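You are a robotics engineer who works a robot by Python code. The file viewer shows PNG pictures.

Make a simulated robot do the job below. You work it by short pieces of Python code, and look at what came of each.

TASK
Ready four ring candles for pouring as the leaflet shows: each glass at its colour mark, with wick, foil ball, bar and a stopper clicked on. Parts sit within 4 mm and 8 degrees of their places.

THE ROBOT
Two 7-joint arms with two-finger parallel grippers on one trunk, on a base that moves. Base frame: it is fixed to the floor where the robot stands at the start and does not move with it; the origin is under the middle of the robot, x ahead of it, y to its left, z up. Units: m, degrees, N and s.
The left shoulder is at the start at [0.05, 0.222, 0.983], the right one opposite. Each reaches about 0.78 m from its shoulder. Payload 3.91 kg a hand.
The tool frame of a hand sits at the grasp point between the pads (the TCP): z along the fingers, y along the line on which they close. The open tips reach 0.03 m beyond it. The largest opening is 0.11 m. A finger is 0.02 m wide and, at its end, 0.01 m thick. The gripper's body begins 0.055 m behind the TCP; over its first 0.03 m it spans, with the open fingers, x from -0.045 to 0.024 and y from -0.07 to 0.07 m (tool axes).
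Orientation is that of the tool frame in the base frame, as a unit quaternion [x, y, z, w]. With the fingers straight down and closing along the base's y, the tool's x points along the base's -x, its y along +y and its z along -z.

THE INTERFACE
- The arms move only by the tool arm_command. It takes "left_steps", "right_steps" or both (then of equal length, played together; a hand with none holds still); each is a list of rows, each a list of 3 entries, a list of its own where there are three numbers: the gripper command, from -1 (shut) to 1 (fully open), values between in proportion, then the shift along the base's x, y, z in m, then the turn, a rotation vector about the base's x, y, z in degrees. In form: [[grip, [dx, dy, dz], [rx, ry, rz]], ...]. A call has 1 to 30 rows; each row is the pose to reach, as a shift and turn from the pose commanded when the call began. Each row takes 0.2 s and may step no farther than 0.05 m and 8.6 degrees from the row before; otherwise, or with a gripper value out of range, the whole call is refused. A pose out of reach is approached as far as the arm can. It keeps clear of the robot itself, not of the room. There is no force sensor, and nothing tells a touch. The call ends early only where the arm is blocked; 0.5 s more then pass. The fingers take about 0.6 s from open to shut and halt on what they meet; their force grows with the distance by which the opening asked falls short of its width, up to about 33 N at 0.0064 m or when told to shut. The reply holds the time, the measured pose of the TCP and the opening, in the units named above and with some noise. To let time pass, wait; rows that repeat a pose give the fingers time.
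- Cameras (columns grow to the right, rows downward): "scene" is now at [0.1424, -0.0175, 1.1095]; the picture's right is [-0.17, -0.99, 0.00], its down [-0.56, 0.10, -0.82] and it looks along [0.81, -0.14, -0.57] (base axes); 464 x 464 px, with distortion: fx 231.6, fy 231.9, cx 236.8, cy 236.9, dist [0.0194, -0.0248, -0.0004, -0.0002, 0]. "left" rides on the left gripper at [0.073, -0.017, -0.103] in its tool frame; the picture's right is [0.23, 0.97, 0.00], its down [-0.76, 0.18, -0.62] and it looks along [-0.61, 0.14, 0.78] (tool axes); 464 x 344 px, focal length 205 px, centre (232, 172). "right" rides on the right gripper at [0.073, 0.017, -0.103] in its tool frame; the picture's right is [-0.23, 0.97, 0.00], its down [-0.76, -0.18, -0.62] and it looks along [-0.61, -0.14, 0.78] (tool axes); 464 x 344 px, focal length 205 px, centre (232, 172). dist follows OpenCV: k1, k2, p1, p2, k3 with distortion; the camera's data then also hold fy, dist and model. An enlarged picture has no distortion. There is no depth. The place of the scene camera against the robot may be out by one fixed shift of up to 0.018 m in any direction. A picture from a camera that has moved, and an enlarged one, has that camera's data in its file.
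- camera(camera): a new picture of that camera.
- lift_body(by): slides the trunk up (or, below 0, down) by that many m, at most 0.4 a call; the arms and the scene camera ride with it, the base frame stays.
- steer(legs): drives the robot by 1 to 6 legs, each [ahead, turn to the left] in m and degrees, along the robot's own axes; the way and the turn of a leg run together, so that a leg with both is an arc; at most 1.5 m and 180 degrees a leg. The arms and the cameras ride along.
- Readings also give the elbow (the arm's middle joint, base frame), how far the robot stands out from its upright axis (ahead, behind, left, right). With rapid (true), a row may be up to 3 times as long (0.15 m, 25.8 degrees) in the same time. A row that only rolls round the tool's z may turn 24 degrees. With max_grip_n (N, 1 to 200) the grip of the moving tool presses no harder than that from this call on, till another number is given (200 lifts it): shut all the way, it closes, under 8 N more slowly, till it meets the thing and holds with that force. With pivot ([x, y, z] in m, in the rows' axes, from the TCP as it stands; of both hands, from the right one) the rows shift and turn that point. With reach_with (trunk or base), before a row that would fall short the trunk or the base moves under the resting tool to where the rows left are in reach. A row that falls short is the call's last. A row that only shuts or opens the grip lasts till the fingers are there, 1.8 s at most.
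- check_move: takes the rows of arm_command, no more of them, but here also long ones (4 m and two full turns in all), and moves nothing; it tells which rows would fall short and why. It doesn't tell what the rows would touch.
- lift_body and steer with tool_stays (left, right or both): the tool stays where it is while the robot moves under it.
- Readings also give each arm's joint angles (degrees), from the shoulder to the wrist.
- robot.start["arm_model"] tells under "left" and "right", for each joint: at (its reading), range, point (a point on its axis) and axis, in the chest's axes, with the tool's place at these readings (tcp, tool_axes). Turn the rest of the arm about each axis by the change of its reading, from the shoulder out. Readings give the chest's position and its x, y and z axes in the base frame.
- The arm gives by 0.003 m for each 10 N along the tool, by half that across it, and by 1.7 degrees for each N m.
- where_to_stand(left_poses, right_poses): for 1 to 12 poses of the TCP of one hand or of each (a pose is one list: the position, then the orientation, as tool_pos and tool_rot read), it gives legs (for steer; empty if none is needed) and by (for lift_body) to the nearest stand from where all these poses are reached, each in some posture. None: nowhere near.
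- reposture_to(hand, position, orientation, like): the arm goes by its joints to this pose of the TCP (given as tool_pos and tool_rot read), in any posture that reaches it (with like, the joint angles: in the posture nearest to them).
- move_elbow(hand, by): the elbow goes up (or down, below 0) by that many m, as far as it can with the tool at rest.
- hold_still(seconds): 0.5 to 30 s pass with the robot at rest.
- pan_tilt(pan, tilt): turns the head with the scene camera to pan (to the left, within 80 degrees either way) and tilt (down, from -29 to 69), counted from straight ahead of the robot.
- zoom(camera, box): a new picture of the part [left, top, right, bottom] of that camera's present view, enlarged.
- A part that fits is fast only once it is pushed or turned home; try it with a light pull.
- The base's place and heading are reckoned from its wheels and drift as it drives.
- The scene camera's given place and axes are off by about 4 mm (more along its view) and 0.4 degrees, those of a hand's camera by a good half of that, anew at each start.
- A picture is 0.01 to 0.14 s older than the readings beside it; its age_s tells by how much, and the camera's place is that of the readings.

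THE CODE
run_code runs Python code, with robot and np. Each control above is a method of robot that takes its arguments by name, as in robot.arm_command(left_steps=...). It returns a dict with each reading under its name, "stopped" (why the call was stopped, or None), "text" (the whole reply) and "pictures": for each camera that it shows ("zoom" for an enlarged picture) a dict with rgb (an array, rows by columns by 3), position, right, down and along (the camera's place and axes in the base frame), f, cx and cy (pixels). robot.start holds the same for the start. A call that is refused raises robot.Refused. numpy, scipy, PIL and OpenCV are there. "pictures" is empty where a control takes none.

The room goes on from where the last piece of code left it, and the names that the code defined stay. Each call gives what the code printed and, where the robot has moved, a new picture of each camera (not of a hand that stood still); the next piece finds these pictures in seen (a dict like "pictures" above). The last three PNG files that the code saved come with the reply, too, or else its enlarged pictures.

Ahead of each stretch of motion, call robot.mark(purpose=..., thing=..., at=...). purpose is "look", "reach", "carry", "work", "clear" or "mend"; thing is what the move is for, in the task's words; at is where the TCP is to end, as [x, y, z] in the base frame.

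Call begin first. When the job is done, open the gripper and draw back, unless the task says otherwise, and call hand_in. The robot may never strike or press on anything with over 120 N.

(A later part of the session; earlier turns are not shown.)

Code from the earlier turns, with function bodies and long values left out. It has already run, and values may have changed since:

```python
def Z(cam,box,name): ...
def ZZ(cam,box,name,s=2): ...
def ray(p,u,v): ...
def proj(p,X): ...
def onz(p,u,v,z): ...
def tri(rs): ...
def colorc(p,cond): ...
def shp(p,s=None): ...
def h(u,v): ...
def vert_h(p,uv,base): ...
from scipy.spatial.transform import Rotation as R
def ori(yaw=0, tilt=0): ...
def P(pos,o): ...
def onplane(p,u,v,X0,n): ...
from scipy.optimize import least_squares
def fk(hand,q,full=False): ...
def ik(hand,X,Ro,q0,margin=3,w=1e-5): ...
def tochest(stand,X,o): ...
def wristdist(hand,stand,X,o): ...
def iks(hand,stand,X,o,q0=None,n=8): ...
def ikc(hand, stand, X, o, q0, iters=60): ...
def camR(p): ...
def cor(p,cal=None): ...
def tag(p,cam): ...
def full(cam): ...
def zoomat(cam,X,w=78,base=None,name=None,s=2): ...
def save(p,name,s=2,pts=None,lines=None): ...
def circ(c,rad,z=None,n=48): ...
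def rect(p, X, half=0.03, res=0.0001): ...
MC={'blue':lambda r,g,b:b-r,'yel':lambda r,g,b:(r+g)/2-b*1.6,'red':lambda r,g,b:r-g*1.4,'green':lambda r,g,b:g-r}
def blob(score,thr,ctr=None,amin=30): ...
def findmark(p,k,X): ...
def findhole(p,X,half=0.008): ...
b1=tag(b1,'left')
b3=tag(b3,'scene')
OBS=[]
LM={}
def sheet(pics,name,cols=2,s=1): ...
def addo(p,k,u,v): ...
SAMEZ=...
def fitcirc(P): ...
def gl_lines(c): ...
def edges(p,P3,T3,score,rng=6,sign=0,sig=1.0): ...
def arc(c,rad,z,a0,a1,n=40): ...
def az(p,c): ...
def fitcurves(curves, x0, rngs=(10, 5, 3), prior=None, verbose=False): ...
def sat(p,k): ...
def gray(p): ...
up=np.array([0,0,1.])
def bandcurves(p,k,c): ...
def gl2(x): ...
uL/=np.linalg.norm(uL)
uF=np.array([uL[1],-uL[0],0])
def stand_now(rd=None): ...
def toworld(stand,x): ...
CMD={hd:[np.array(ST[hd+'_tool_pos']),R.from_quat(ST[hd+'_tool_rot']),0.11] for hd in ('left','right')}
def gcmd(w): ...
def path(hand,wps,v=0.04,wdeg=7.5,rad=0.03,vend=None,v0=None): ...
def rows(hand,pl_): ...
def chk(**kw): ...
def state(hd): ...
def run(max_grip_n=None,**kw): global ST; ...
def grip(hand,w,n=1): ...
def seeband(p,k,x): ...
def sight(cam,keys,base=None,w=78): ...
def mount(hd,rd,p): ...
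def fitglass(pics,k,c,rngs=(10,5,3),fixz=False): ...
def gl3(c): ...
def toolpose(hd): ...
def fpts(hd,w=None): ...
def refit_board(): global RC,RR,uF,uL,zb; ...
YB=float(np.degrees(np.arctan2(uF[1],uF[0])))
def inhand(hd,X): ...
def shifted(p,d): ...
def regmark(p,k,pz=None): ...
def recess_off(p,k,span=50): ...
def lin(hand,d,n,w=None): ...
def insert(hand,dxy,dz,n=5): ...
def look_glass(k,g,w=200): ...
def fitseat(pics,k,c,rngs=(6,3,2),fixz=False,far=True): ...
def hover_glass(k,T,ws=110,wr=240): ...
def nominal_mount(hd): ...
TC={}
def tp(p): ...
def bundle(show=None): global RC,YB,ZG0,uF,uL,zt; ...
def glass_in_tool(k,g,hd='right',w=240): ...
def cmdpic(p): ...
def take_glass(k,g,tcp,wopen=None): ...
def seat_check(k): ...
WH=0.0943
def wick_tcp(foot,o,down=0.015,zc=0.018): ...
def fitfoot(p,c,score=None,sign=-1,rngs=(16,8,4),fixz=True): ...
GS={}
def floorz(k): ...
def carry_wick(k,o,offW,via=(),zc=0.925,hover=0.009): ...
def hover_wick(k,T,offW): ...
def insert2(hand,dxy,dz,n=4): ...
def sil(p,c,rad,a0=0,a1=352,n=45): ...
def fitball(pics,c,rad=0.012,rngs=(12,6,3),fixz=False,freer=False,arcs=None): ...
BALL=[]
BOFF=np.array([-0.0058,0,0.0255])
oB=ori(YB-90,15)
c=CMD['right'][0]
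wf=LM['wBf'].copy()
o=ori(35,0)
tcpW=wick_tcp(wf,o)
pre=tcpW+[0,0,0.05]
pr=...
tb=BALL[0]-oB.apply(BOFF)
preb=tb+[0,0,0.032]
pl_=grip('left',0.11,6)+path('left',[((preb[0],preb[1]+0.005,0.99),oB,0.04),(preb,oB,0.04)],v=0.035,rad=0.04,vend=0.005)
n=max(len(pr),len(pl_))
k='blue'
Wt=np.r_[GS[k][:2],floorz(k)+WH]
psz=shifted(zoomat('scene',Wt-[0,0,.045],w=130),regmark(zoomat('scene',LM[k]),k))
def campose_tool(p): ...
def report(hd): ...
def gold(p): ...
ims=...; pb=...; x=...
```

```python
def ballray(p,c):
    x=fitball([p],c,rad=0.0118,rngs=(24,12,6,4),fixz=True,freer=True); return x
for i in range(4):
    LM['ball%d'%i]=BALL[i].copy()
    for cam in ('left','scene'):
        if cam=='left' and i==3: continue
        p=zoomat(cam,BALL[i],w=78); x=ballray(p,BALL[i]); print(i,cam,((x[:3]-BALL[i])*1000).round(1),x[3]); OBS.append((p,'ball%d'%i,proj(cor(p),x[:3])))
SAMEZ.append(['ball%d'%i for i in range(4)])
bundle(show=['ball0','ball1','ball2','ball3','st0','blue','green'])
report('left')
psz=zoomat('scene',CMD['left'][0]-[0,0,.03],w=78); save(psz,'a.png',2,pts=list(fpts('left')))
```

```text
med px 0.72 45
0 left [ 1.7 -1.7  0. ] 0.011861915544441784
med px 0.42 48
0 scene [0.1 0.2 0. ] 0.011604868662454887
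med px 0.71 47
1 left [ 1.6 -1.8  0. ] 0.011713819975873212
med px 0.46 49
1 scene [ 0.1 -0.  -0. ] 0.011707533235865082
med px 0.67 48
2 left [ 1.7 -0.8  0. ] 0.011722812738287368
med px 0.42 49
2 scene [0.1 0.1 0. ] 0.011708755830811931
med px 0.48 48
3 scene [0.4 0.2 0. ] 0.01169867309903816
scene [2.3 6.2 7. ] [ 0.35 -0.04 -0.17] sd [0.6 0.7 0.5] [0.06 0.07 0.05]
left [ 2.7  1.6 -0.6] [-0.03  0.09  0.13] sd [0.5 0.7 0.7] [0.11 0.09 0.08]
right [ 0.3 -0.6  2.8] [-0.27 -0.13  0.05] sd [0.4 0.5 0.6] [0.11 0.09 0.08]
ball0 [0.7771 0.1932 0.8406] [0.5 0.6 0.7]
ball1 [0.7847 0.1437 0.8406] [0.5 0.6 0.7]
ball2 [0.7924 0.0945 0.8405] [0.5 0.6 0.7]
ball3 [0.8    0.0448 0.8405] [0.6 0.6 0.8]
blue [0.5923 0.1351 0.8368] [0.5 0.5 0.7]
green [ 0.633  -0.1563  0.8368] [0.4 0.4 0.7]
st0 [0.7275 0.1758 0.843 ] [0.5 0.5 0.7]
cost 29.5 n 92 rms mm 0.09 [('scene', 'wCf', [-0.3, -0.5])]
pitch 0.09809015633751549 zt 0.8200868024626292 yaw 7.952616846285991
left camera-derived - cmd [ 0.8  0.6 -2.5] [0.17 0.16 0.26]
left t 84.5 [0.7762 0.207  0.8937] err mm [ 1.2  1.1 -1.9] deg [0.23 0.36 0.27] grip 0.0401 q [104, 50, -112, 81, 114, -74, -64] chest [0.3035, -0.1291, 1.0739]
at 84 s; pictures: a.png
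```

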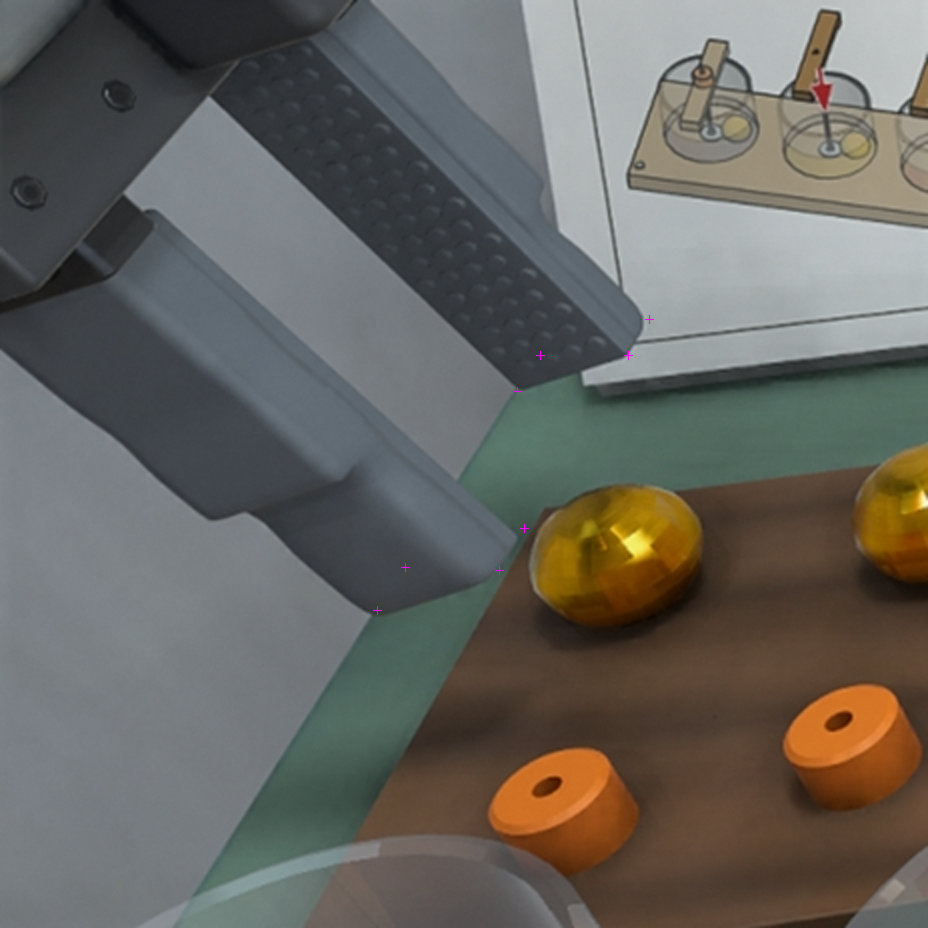

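```python
CMD['left'][0]=CMD['left'][0]+np.array([0.0006,0.0008,-0.0022]); CMD['left'][1]=R.from_rotvec(np.radians([0.2,0.25,0.26]))*CMD['left'][1]
def remeasure_GS(keys=MC):
    for k in keys:
        T2=RC[k].copy(); T2[2]+=0.0103
        ps_=shifted(zoomat('scene',T2+[0,0,.015],w=110),regmark(zoomat('scene',LM[k]),k))
        GS[k]=fitseat([ps_],k,T2+[0.0002,0.0002,0],fixz=True,rngs=(8,5,3,2)); print(k,((GS[k]-T2)*1000).round(1))
remeasure_GS()
def ball_cmd(c,w=90):
    pb=cmdpic(zoomat('left',c,w=w)); x=fitball([pb],c,rad=0.01178,rngs=(24,12,6,4),fixz=True,freer=True); print('ball',((x[:3]-c)*1000).round(1),'r',round(x[3]*1000,2),'in tool',(inhand('left',x[:3])*1000).round(1))
    save(pb,'a.png',2,lines=[sil(pb,x,x[3])[0]]); return x[:3]
bc=ball_cmd(LM['ball0'])
tb=bc-oB.apply(BOFF)
robot.mark(purpose='reach',thing='foil ball',at=list(map(float,tb)))
run(left=path('left',[(tb,oB,0.036)],v=0.012,vend=0.003))
bc2=ball_cmd(bc,w=110)
psz=zoomat('scene',bc,w=78); save(psz,'b.png',2,pts=list(fpts('left')))
```

```text
scene mark off [0.  0.1 0. ] 685
med px 0.22 81
blue [ 0.4  1.  -0. ]
scene mark off [-0.  0.  0.] 697
med px 0.46 83
yel [-0.1  0.1  0. ]
scene mark off [-0. -0.  0.] 702
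med px 0.24 83
red [ 0.5 -0.5  0. ]
scene mark off [-0. -0. -0.] 679
med px 0.25 81
green [ 0.9  0.6 -0. ]
med px 1.17 45
ball [ 0.1 -0.4  0. ] r 11.66 in tool [-0.1 -0.2 54.6]
left t 85.8 [0.7747 0.2044 0.8652] err mm [-0.9 -0.5  1.5] deg [-0.06 -0.07 -0.33] grip 0.0362 q [101, 50, -112, 82, 113, -71, -64] chest [0.3035, -0.1291, 1.0739]
med px 0.67 45
ball [ 0.7  0.2 -0. ] r 11.73 in tool [-5.7  0.8 25.5]
at 86 s; pictures: scene, left, a.png, b.png
```

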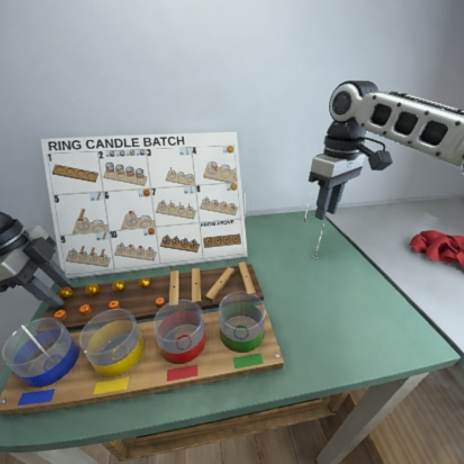

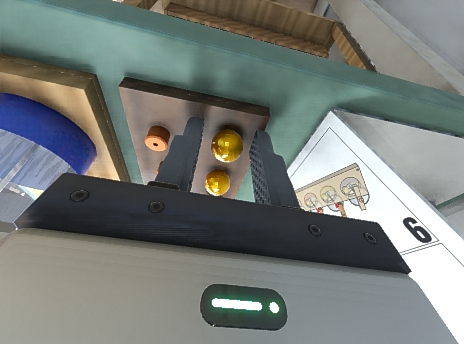

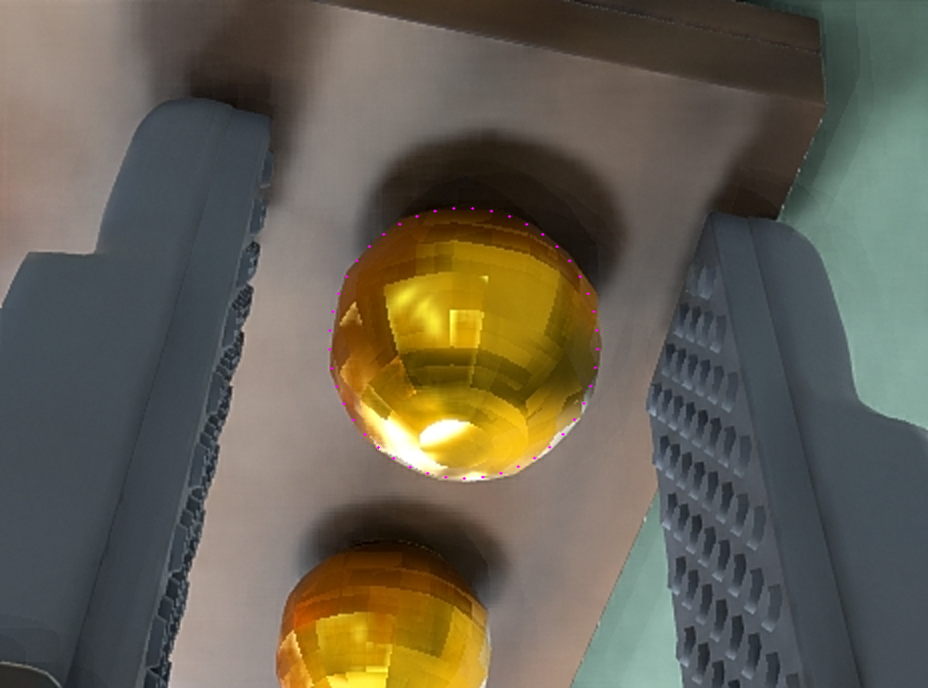

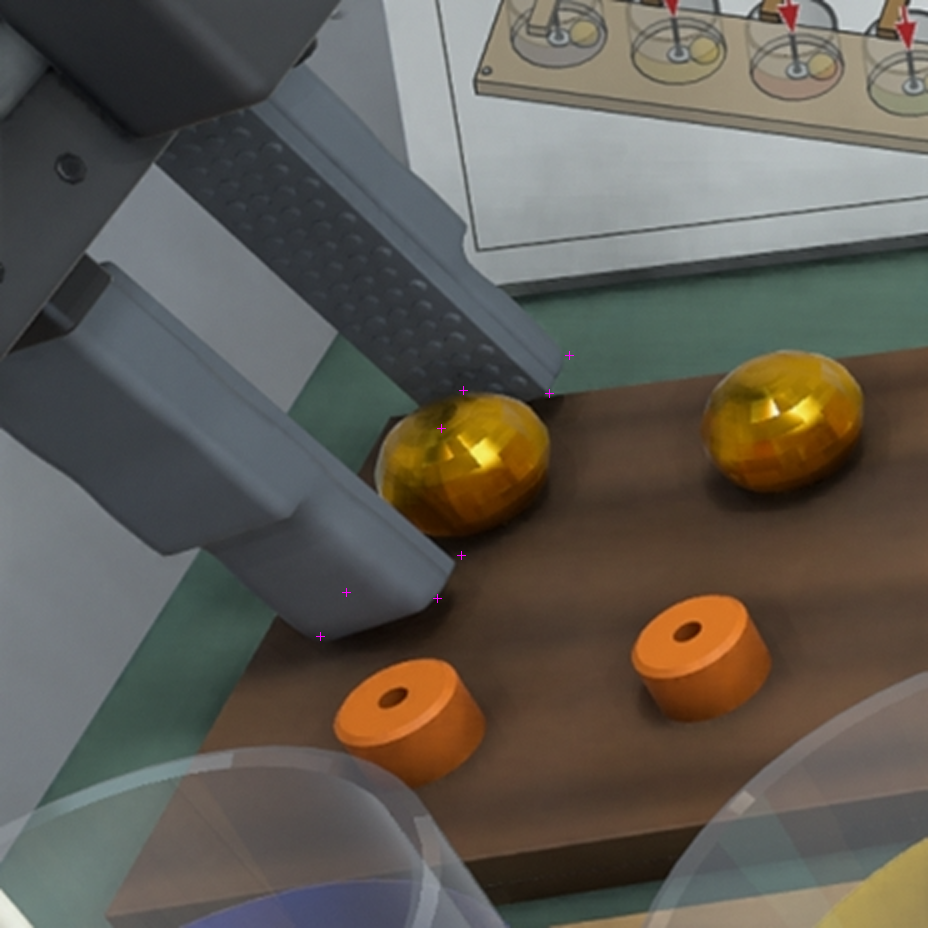

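```python
run(left=grip('left',0.0),max_grip_n=10)
bc3=ball_cmd(bc2,w=110)
offB=inhand('left',bc3)
psz=zoomat('scene',bc,w=78); save(psz,'b.png',2,pts=list(fpts('left')))
k='blue'; Wt=np.r_[GS[k][:2],floorz(k)+WH]
psw=shifted(zoomat('scene',Wt,w=78),regmark(zoomat('scene',LM[k]),k)); save(psw,'c.png',2,pts=[Wt,Wt-[0,0,.02]])
```

```text
left t 87.2 [0.7748 0.2045 0.8653] err mm [-0.8 -0.4  1.6] deg [-0.06 -0.07 -0.33] grip 0.0228 q [101, 50, -112, 82, 113, -71, -64] chest [0.3035, -0.1291, 1.0739]
med px 0.53 42
ball [-0.5 -0.7  0. ] r 11.94 in tool [-6.4  0.2 25.7]
scene mark off [-0.   0.1  0. ] 685
at 87 s; pictures: scene, left, a.png, b.png, c.png
```

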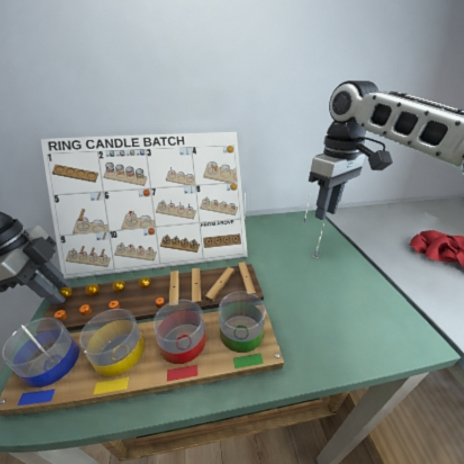

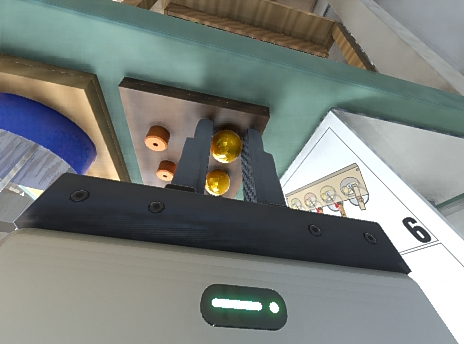

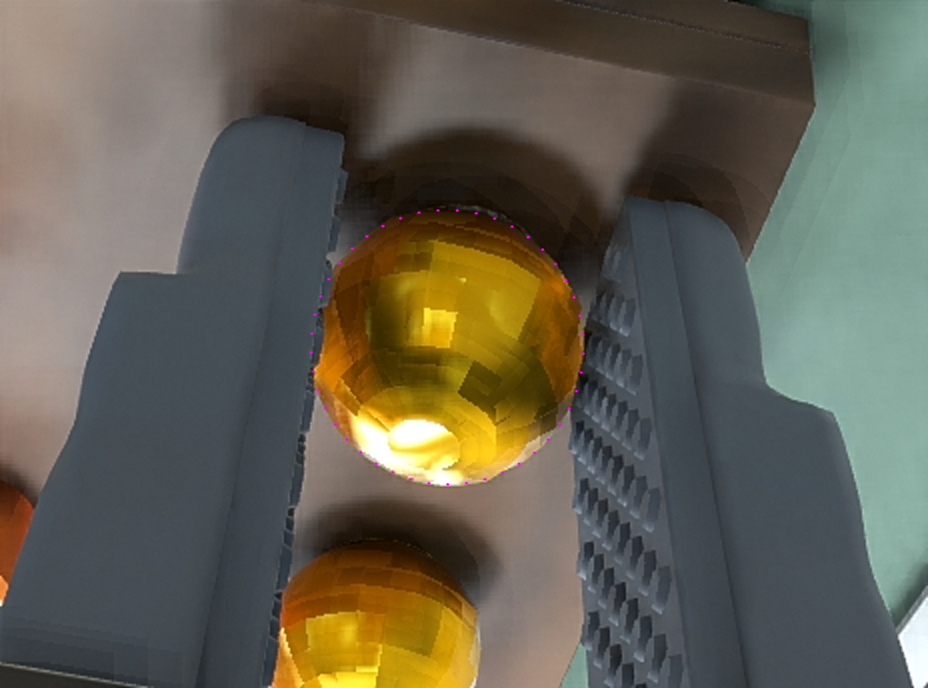

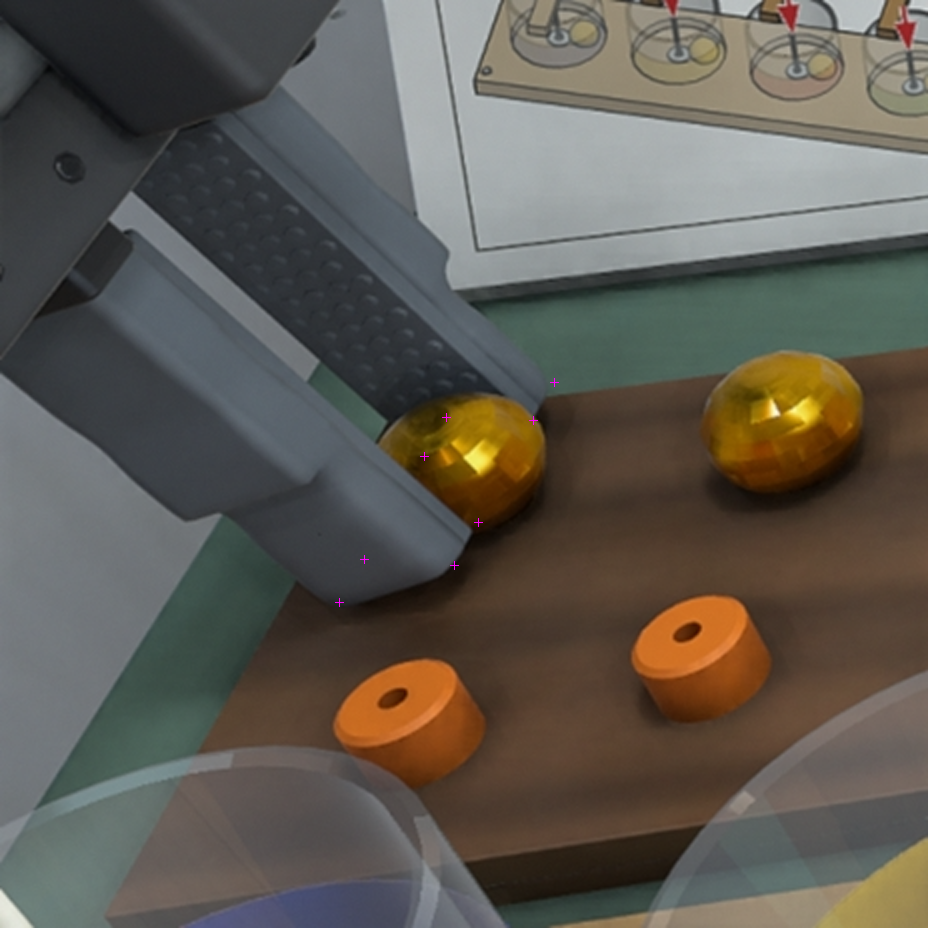

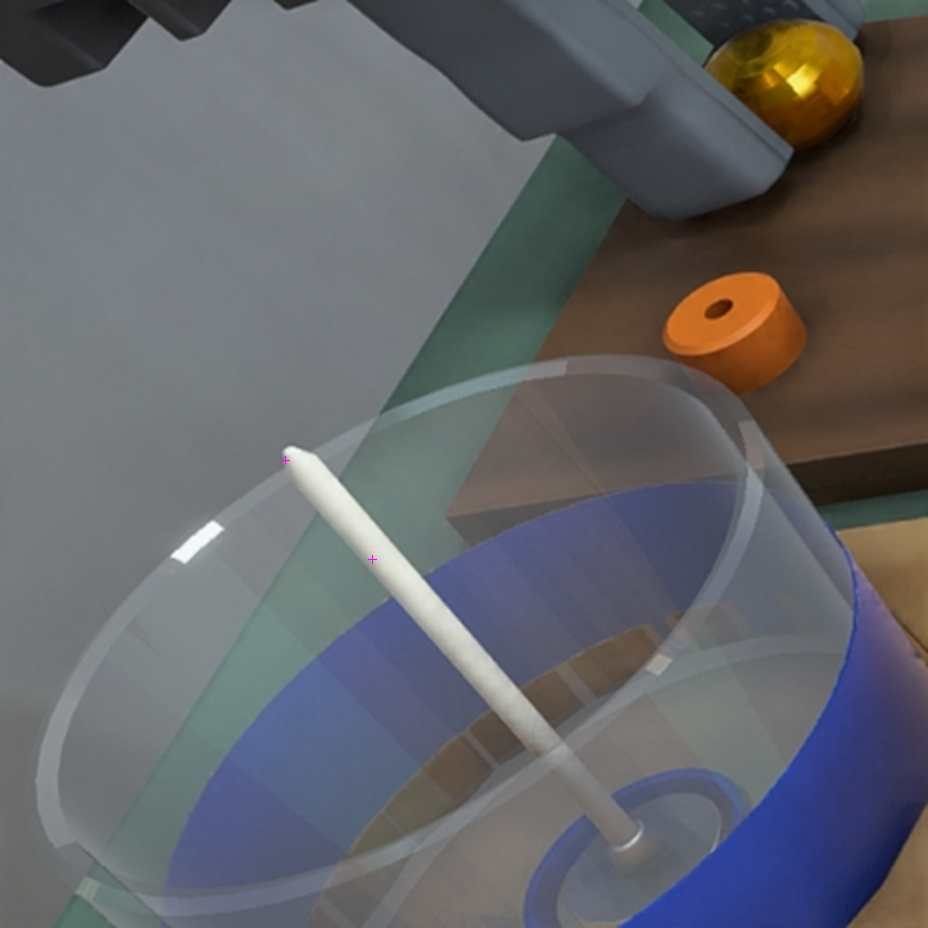

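```python
def floorz(k): return GS[k][2]-0.0162
def then(hand,first,wps,**kw):
    keep=CMD[hand]; CMD[hand]=list(first[-1]); out=path(hand,wps,**kw); CMD[hand]=keep; return first+out
XB=0.0178
def carry_ball(k,offB):
    T=np.r_[GS[k][:2],0.908]-uL*XB; tcp=T-oB.apply(offB); c=CMD['left'][0]; zc=tcp[2]+0.055
    pl_=path('left',[((c[0],c[1],zc),None),((tcp[0],tcp[1],zc),oB),(tcp+[0,0,0.032],oB)],v=0.03,rad=0.018,vend=0.008,v0=0.008)
    pl_=then('left',pl_,[(tcp,oB)],v=0.012,v0=0.008,vend=0.003)
    chk(left=pl_+[(tcp-[0,0,.06],oB,0)])
    robot.mark(purpose='carry',thing='foil ball',at=list(map(float,tcp-[0,0,.06])))
    run(left=pl_)
def hover_ball(k,offB):
    Bc=CMD['left'][0]+CMD['left'][1].apply(offB)
    pg=cmdpic(zoomat('left',GS[k]+[0,0,.035],w=300)); gc=fitseat([pg],k,GS[k],fixz=True,rngs=(10,5,3),far=False); print('glass (cmd frame) - GS',((gc-GS[k])*1000).round(1))
    save(pg,'a.png',2,lines=gl3(gc)[1:]+[sil(pg,Bc,0.0118)[0]],pts=[np.r_[gc[:2],floorz(k)+WH]])
    Bs=Bc+GS[k]-gc
    psz=shifted(zoomat('scene',(Bs+GS[k]+[0,0,.03])/2,w=130),regmark(zoomat('scene',LM[k]),k))
    save(psz,'b.png',2,lines=[sil(psz,Bs,0.0118)[0]]+gl3(GS[k])[2:],pts=list(fpts('left')))
    d=Bc-gc; print('ball: right',round(-d@uL*1000,1),'ahead',round(d@uF*1000,1),'above floor',round((Bc[2]-floorz(k))*1000,1)); return gc,Bc,psz,pg
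carry_ball('blue',offB)
gc,Bc,psz,pg=hover_ball('blue',offB); report('left')
```

```text
every row is in reach
left t 90.8 [0.6411 0.1369 0.9329] err mm [-2.4 -1.2  1.8] deg [-0.06 -0.07 -0.33] grip 0.0228 q [116, 66, -111, 120, 109, -75, -39] chest [0.3035, -0.1291, 1.0741]
med px 0.23 35
glass (cmd frame) - GS [ 0.4  0.4 -0. ]
scene mark off [-0.   0.1  0. ] 685
ball: right 18.1 ahead -0.4 above floor 77.3
left camera-derived - cmd [-1.4  0.9  1.6] [-0.12 -0.25 -0.3 ]
left t 90.8 [0.6411 0.1369 0.9329] err mm [-2.4 -1.2  1.8] deg [-0.06 -0.07 -0.33] grip 0.0228 q [116, 66, -111, 120, 109, -75, -39] chest [0.3035, -0.1291, 1.0741]
at 91 s; pictures: scene, left, a.png, b.png
```

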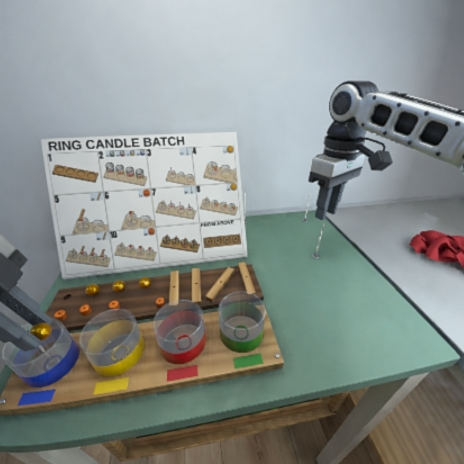

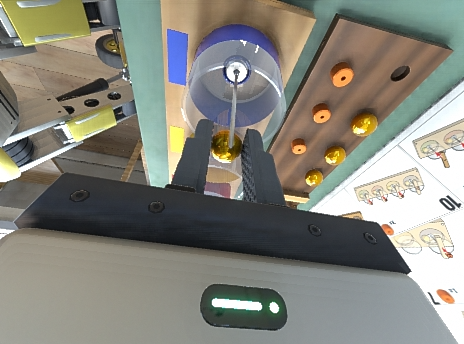

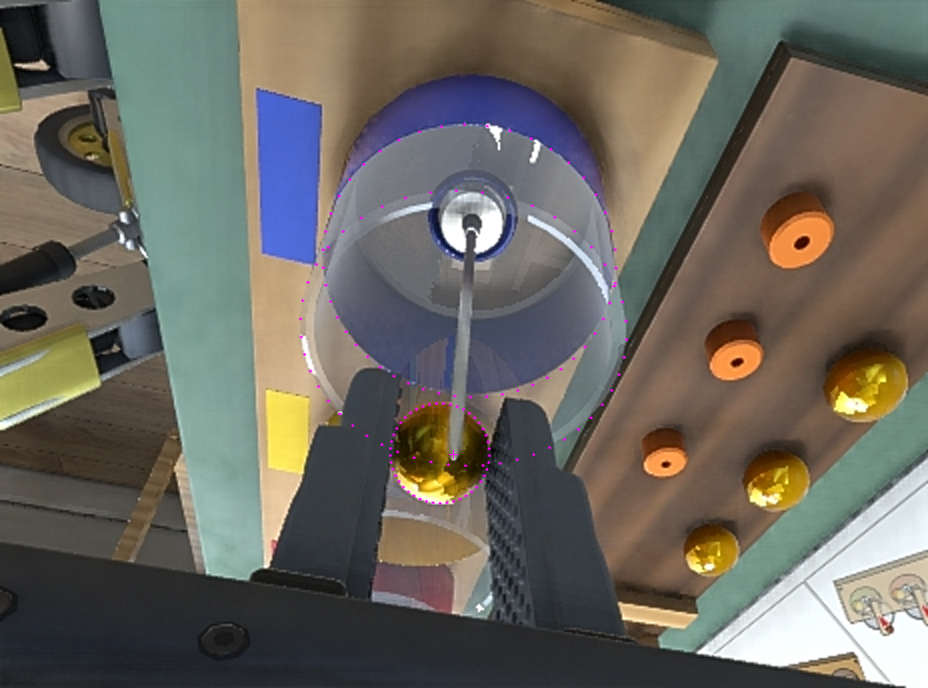

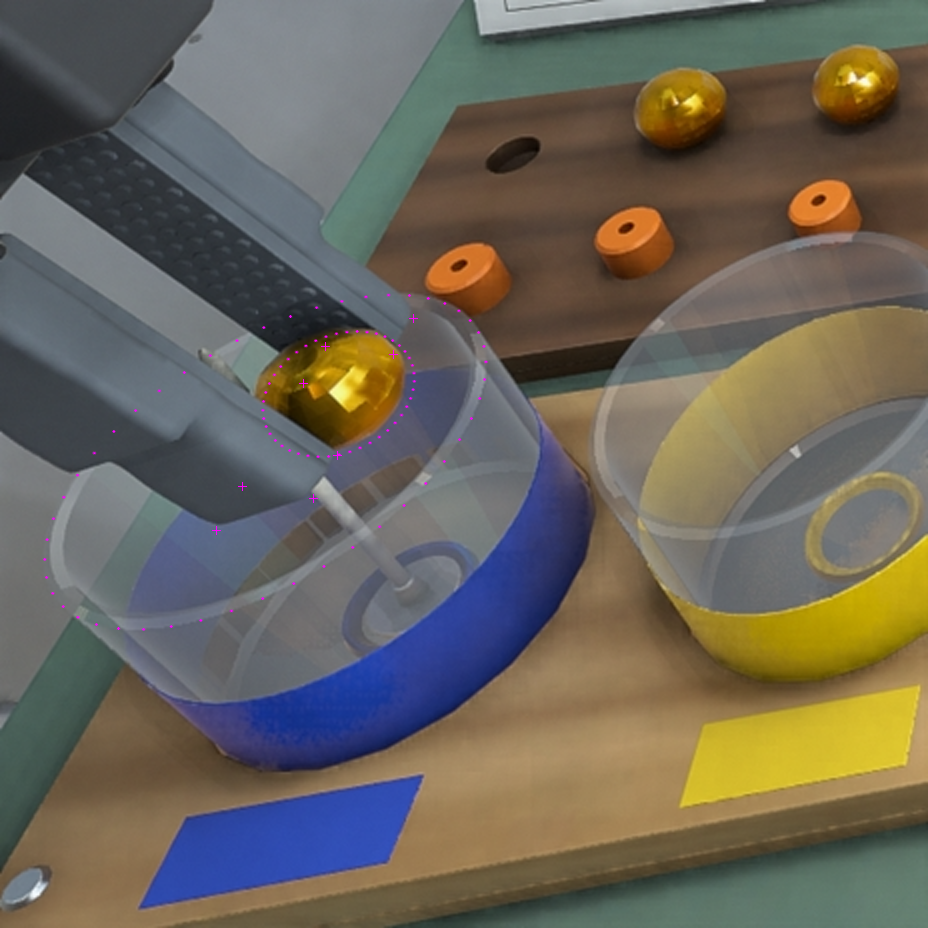

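```python
def locate(hd,keys,extra=(),w=78,rp=0.2,verbose=True):
    """true tool pose in the landmark frame. extra: (scene pic, uv, point in tool)"""
    base=full(hd); ob=[]
    for k in keys:
        z=zoomat(hd,LM[k],base=base,w=130 if k in MC else w)
        if z is None: continue
        if k in MC: Xf,sz=findmark(z,k,LM[k]); good=Xf is not None and 655<sz<725
        else: Xf,sz=findhole(z,LM[k]); good=Xf is not None and 3.1<sz<4.7
        if good:
            uv=proj(cor(z),Xf); ob.append((k,np.array([(uv[0]-z['cx'])/z['f'],(uv[1]-z['cy'])/z['f']])))
        else: print('skip',k,round(sz,1))
    P0,o0,_=CMD[hd]; Pc,oc=campose_tool(base); Pr,orr=toolpose(hd)
    om=R.concatenate([o0,oc,orr]).mean()
    def pose(x): return P0+x[:3],R.from_rotvec(x[3:])*om
    def res(x,raw=False):
        P_,o=pose(x); rr=[]
        for k,xy in ob:
            d=TC[hd][1].T@(o.inv().apply(LM[k]-P_)-TC[hd][0]); rr.append((d[:2]-xy*d[2])/0.00025)
        for p,uv,Xt in extra:
            q=cor(p); X=P_+o.apply(Xt); rr.append((proj(q,X)-uv)/q['f']*((X-q['position'])@q['along'])/0.0003)
        if raw: return (np.concatenate(rr)*0.25).round(1)
        rr+=[x[3:]/np.radians(rp),(P_-(P0+Pc+Pr)/3)/0.0012]
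        return np.concatenate(rr)
    s=least_squares(res,np.zeros(6),x_scale=0.001,loss='soft_l1',f_scale=2); P_,o=pose(s.x)
    if verbose: print('true - cmd',((P_-P0)*1000).round(1),np.degrees((o*o0.inv()).as_rotvec()).round(2),'res',res(s.x,True))
    return P_,o
Pt,ot=locate('left',['blue','st0','st1','st2'])
Bt=Pt+ot.apply(offB); d=Bt-GS['blue']; print('ball: right',round(-d@uL*1000,1),'ahead',round(d@uF*1000,1),'above floor',round((Bt[2]-floorz('blue'))*1000,1))
pz=shifted(zoomat('scene',Bt,w=78),regmark(zoomat('scene',LM['blue']),'blue')); save(pz,'a.png',2,lines=[sil(pz,Bt,0.0118)[0]],pts=list(Pt+ot.apply([[sx*0.01,sy*(0.0114+t),0.03] for sx in(-1,1) for sy in(-1,1) for t in (0,0.009)])))
```

```text
true - cmd [-0.6  0.1  1.4] [-0.08 -0.27 -0.35] res [ 0.1 -0.1 -0.   0.  -0.   0.   0.   0.1]
ball: right 17.6 ahead -0.6 above floor 78.7
scene mark off [-0.   0.1  0. ] 685
at 91 s; pictures: a.png
```

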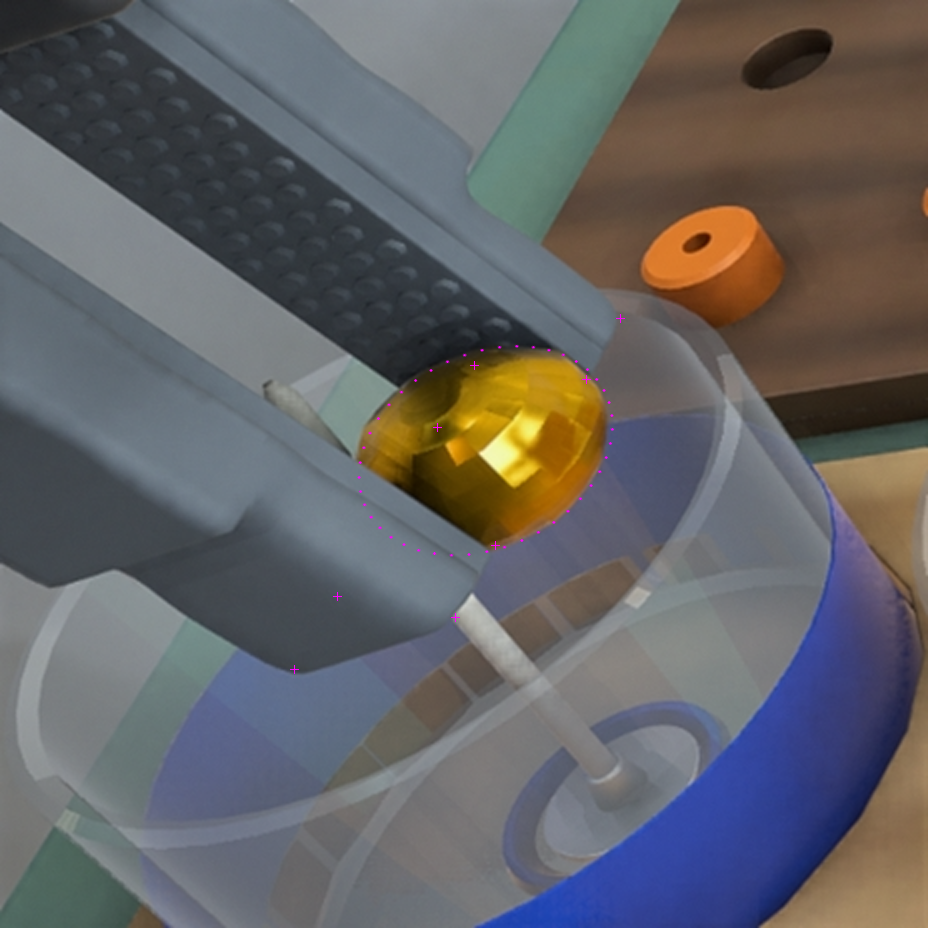

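```python
def rebase(hd,P_,o): CMD[hd][0]=np.array(P_); CMD[hd][1]=o
rebase('left',Pt,ot)
def lower_ball(k,offB,zb=0.0172):
    T=np.r_[GS[k][:2],floorz(k)+zb]-uL*XB; tcp=T-oB.apply(offB); c=CMD['left'][0]
    run(left=path('left',[((tcp[0],tcp[1],c[2]-0.008),oB),(tcp,oB)],v=0.013,v0=0.005,vend=0.002,rad=0.004))
def show_ball(k,offB,keys):
    Pt,ot=locate('left',keys); Bt=Pt+ot.apply(offB); d=Bt-GS[k]; print('ball: right',round(-d@uL*1000,1),'ahead',round(d@uF*1000,1),'above floor',round((Bt[2]-floorz(k))*1000,1))
    Wt=np.r_[GS[k][:2],floorz(k)+WH]; print('wick tip in tool',(ot.inv().apply(Wt-Pt)*1000).round(1))
    pz=shifted(zoomat('scene',Bt+[0,0,.04],w=140),regmark(zoomat('scene',LM[k]),k)); save(pz,'a.png',2,lines=[sil(pz,Bt,0.0118)[0]])
    pg=zoomat('left',Bt,w=220); save(pg,'b.png',2)
    return Pt,ot
lower_ball('blue',offB)
Pt,ot=show_ball('blue',offB,['blue','st0','st1'])
```

```text
left t 92.5 [0.6429 0.1367 0.8719] err mm [-0.6 -1.4  0.8] deg [-0.02  0.39  0.02] grip 0.0228 q [109, 65, -117, 121, 102, -66, -39] chest [0.3035, -0.1291, 1.074]
true - cmd [-0.1  0.4 -0.1] [-0.09  0.22  0.06] res [ 0. -0. -0. -0.  0.  0.]
ball: right 17.4 ahead -0.1 above floor 17.1
wick tip in tool [ -9.6  -0.  -53.4]
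scene mark off [0.  0.1 0. ] 684
at 93 s; pictures: scene, left, a.png, b.png
```

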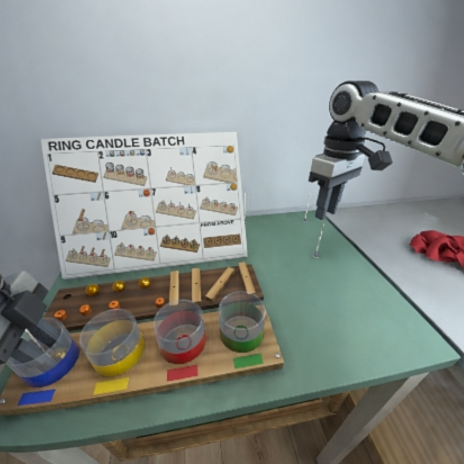

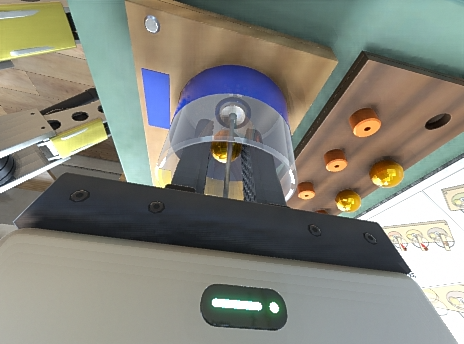

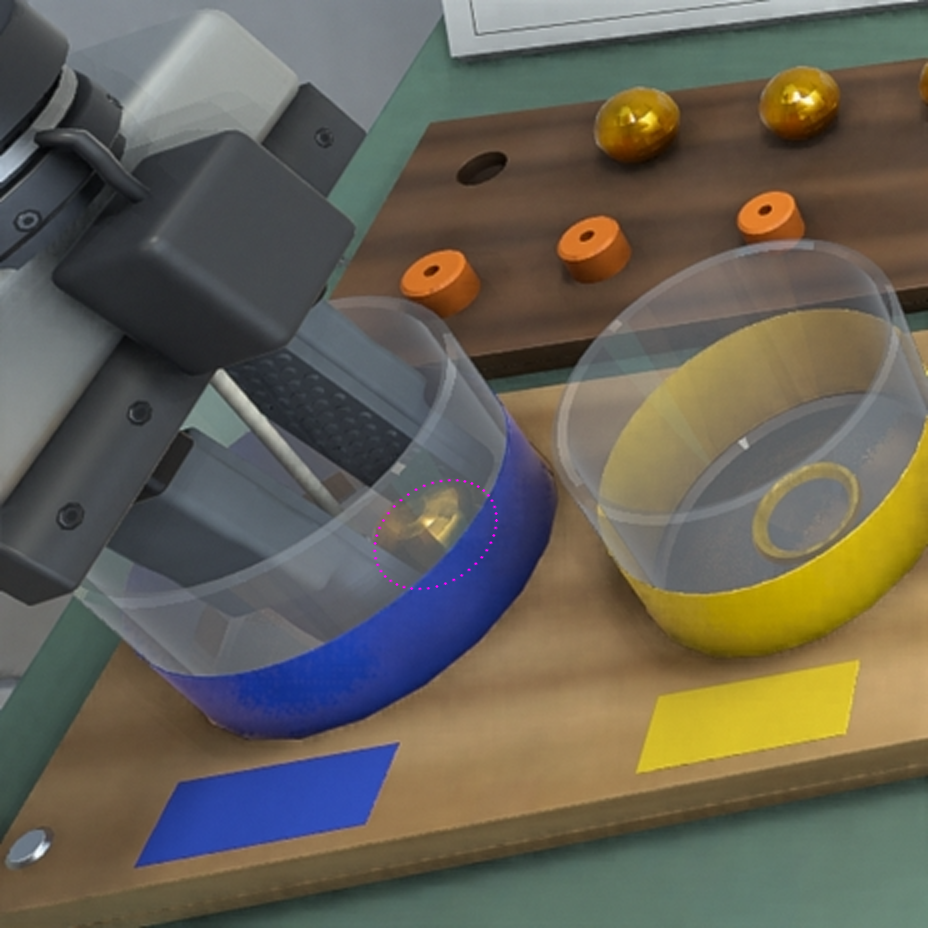

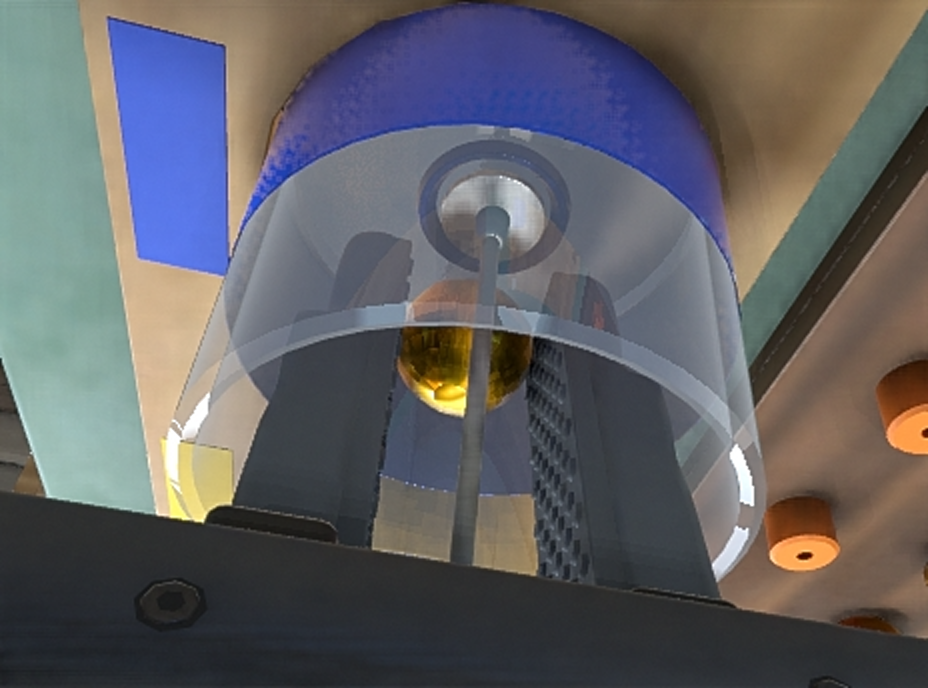

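```python
robot.mark(purpose='clear',thing='foil ball',at=list(map(float,CMD['left'][0])))
run(left=grip('left',0.027,4))
def placed_ball(k,Pt,ot,name='b.png'):
    keep=list(CMD['left']); rebase('left',Pt,ot)
    Bn=np.r_[GS[k][:2],floorz(k)+0.012]-uL*0.0215
    pg=cmdpic(zoomat('left',Bn,w=120)); CMD['left']=keep
    save(pg,name,2,lines=[sil(pg,Bn,0.0118)[0]],pts=[Bn]); return pg,Bn
pg,Bn=placed_ball('blue',Pt,ot)
pz=shifted(zoomat('scene',Bn,w=78),regmark(zoomat('scene',LM['blue']),'blue')); save(pz,'a.png',2,lines=[sil(pz,Bn,0.0118)[0]])
```

```text
left t 93.7 [0.6427 0.1365 0.8718] err mm [-0.8 -1.6  0.7] deg [-0.02  0.39  0.02] grip 0.0268 q [109, 65, -117, 121, 102, -66, -39] chest [0.3035, -0.1291, 1.074]
scene mark off [-0.   0.2  0. ] 684
at 94 s; pictures: scene, left, b.png, a.png
```

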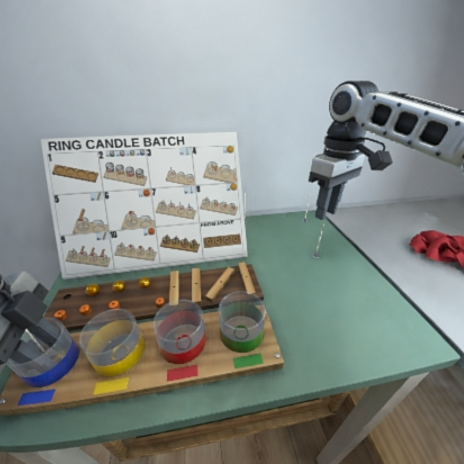

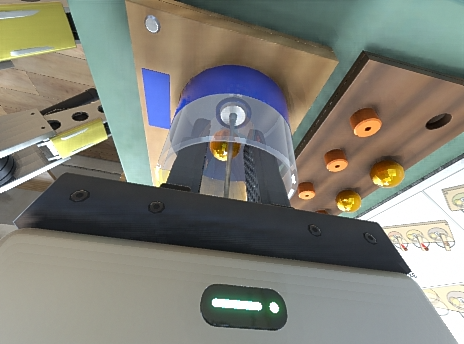

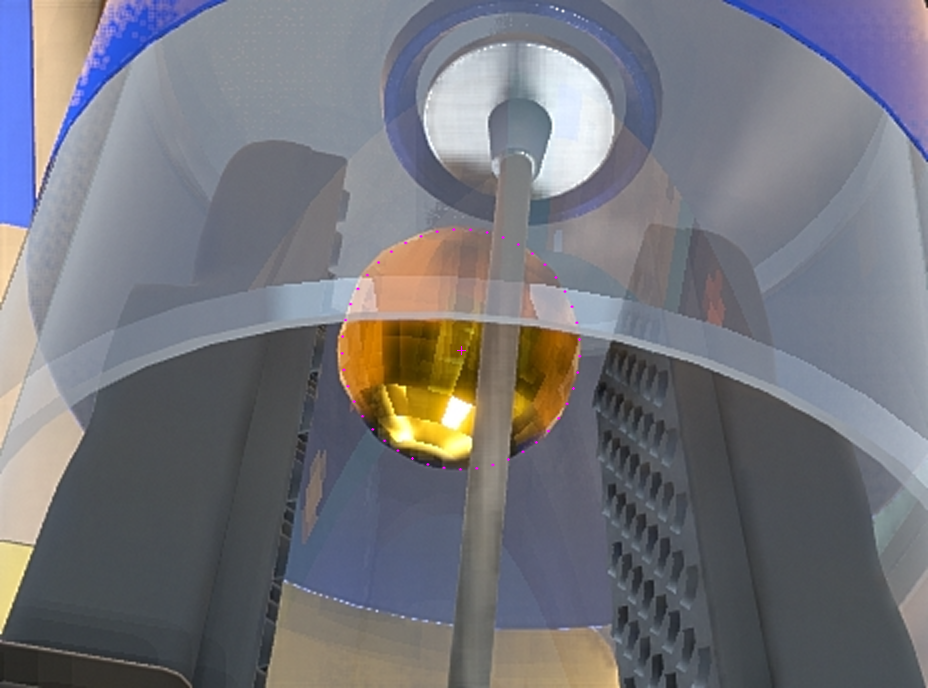

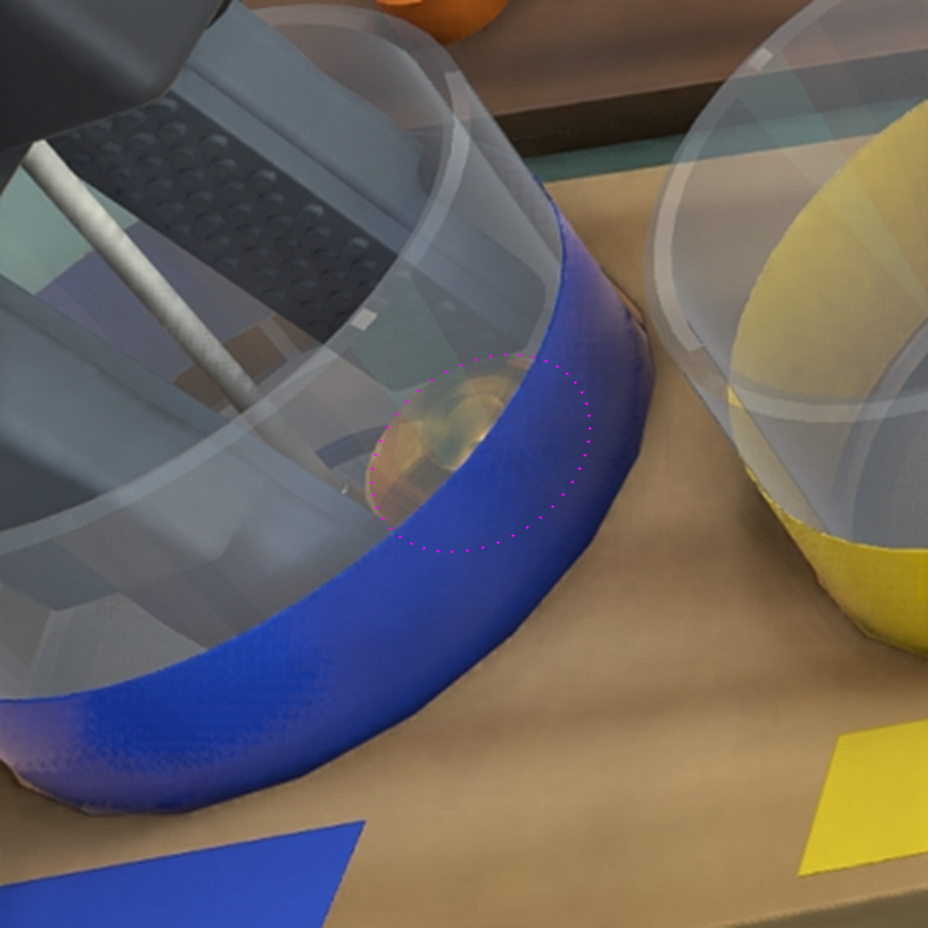

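```python
b1c=cor(b1); BAR={}
corn={0:[(381,422),(409,426),(382,583),(355,580)],1:[(300,406),(329,410),(304,571),(277,567)],2:[(255,398),(279,421),(165,530),(142,510)],3:[(86,364),(121,367),(121,536),(89,533)]}
for i,cs in corn.items():
    Pn=np.array([onz(b1c,*h(*uv),LM['bar0'][2]) for uv in cs]); d=(Pn[2]+Pn[3]-Pn[0]-Pn[1])/2
    BAR[i]=float(np.degrees(np.arctan2(d[1],d[0]))); print(i,Pn.mean(0),LM['bar%d'%i],'len',np.linalg.norm(d),'w',np.linalg.norm(Pn[1]-Pn[0]),np.linalg.norm(Pn[3]-Pn[2]),'yaw',BAR[i])
def seg(a,b,n=14): return np.array(a)+np.linspace(0,1,n)[:,None]*(np.array(b)-np.array(a))
def barlines(c,yaw,L=0.094,W=0.016,H=0.009,F=0.004,FL=0.008,sides=True):
    e=np.array([np.cos(np.radians(yaw)),np.sin(np.radians(yaw)),0]); n=np.array([-e[1],e[0],0]); c=np.array(c); out=[]
    for s in(-1,1):
        out.append(seg(c-e*L/2+s*n*W/2,c+e*L/2+s*n*W/2,24)); out.append(seg(c+s*e*L/2-n*W/2,c+s*e*L/2+n*W/2,6))
        if sides:
            out.append(seg(c-e*(L/2-FL)+s*n*W/2-up*H,c+e*(L/2-FL)+s*n*W/2-up*H,20))
            for t in(-1,1): out.append(seg(c+t*e*(L/2-FL)+s*n*W/2-up*(H+F),c+t*e*L/2+s*n*W/2-up*(H+F),4))
    return out
pz=zoomat('scene',LM['bar2'],w=60); save(pz,'a.png',2,lines=barlines(LM['bar2'],BAR[2])); save(pz,'b.png',2)
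```

```text
0 [ 0.7846 -0.0179  0.8429] [ 0.7843 -0.0183  0.8429] len 0.09466041360286703 w 0.014752726311403716 0.015825193997030914 yaw 8.789963308551862
1 [ 0.7917 -0.0612  0.8429] [ 0.7912 -0.0618  0.8429] len 0.09555072088426263 w 0.014991191517690124 0.015596677976905886 yaw 6.841851150753048
2 [ 0.7948 -0.1123  0.8429] [ 0.7943 -0.1125  0.8429] len 0.0939045196545011 w 0.01621267452839276 0.01597200739069921 yaw -28.74714967425677
3 [ 0.8074 -0.1657  0.8429] [ 0.8071 -0.1665  0.8429] len 0.09468486278285752 w 0.017350661405013103 0.017742107188680488 yaw 7.902606654722974
at 94 s; pictures: a.png, b.png
```

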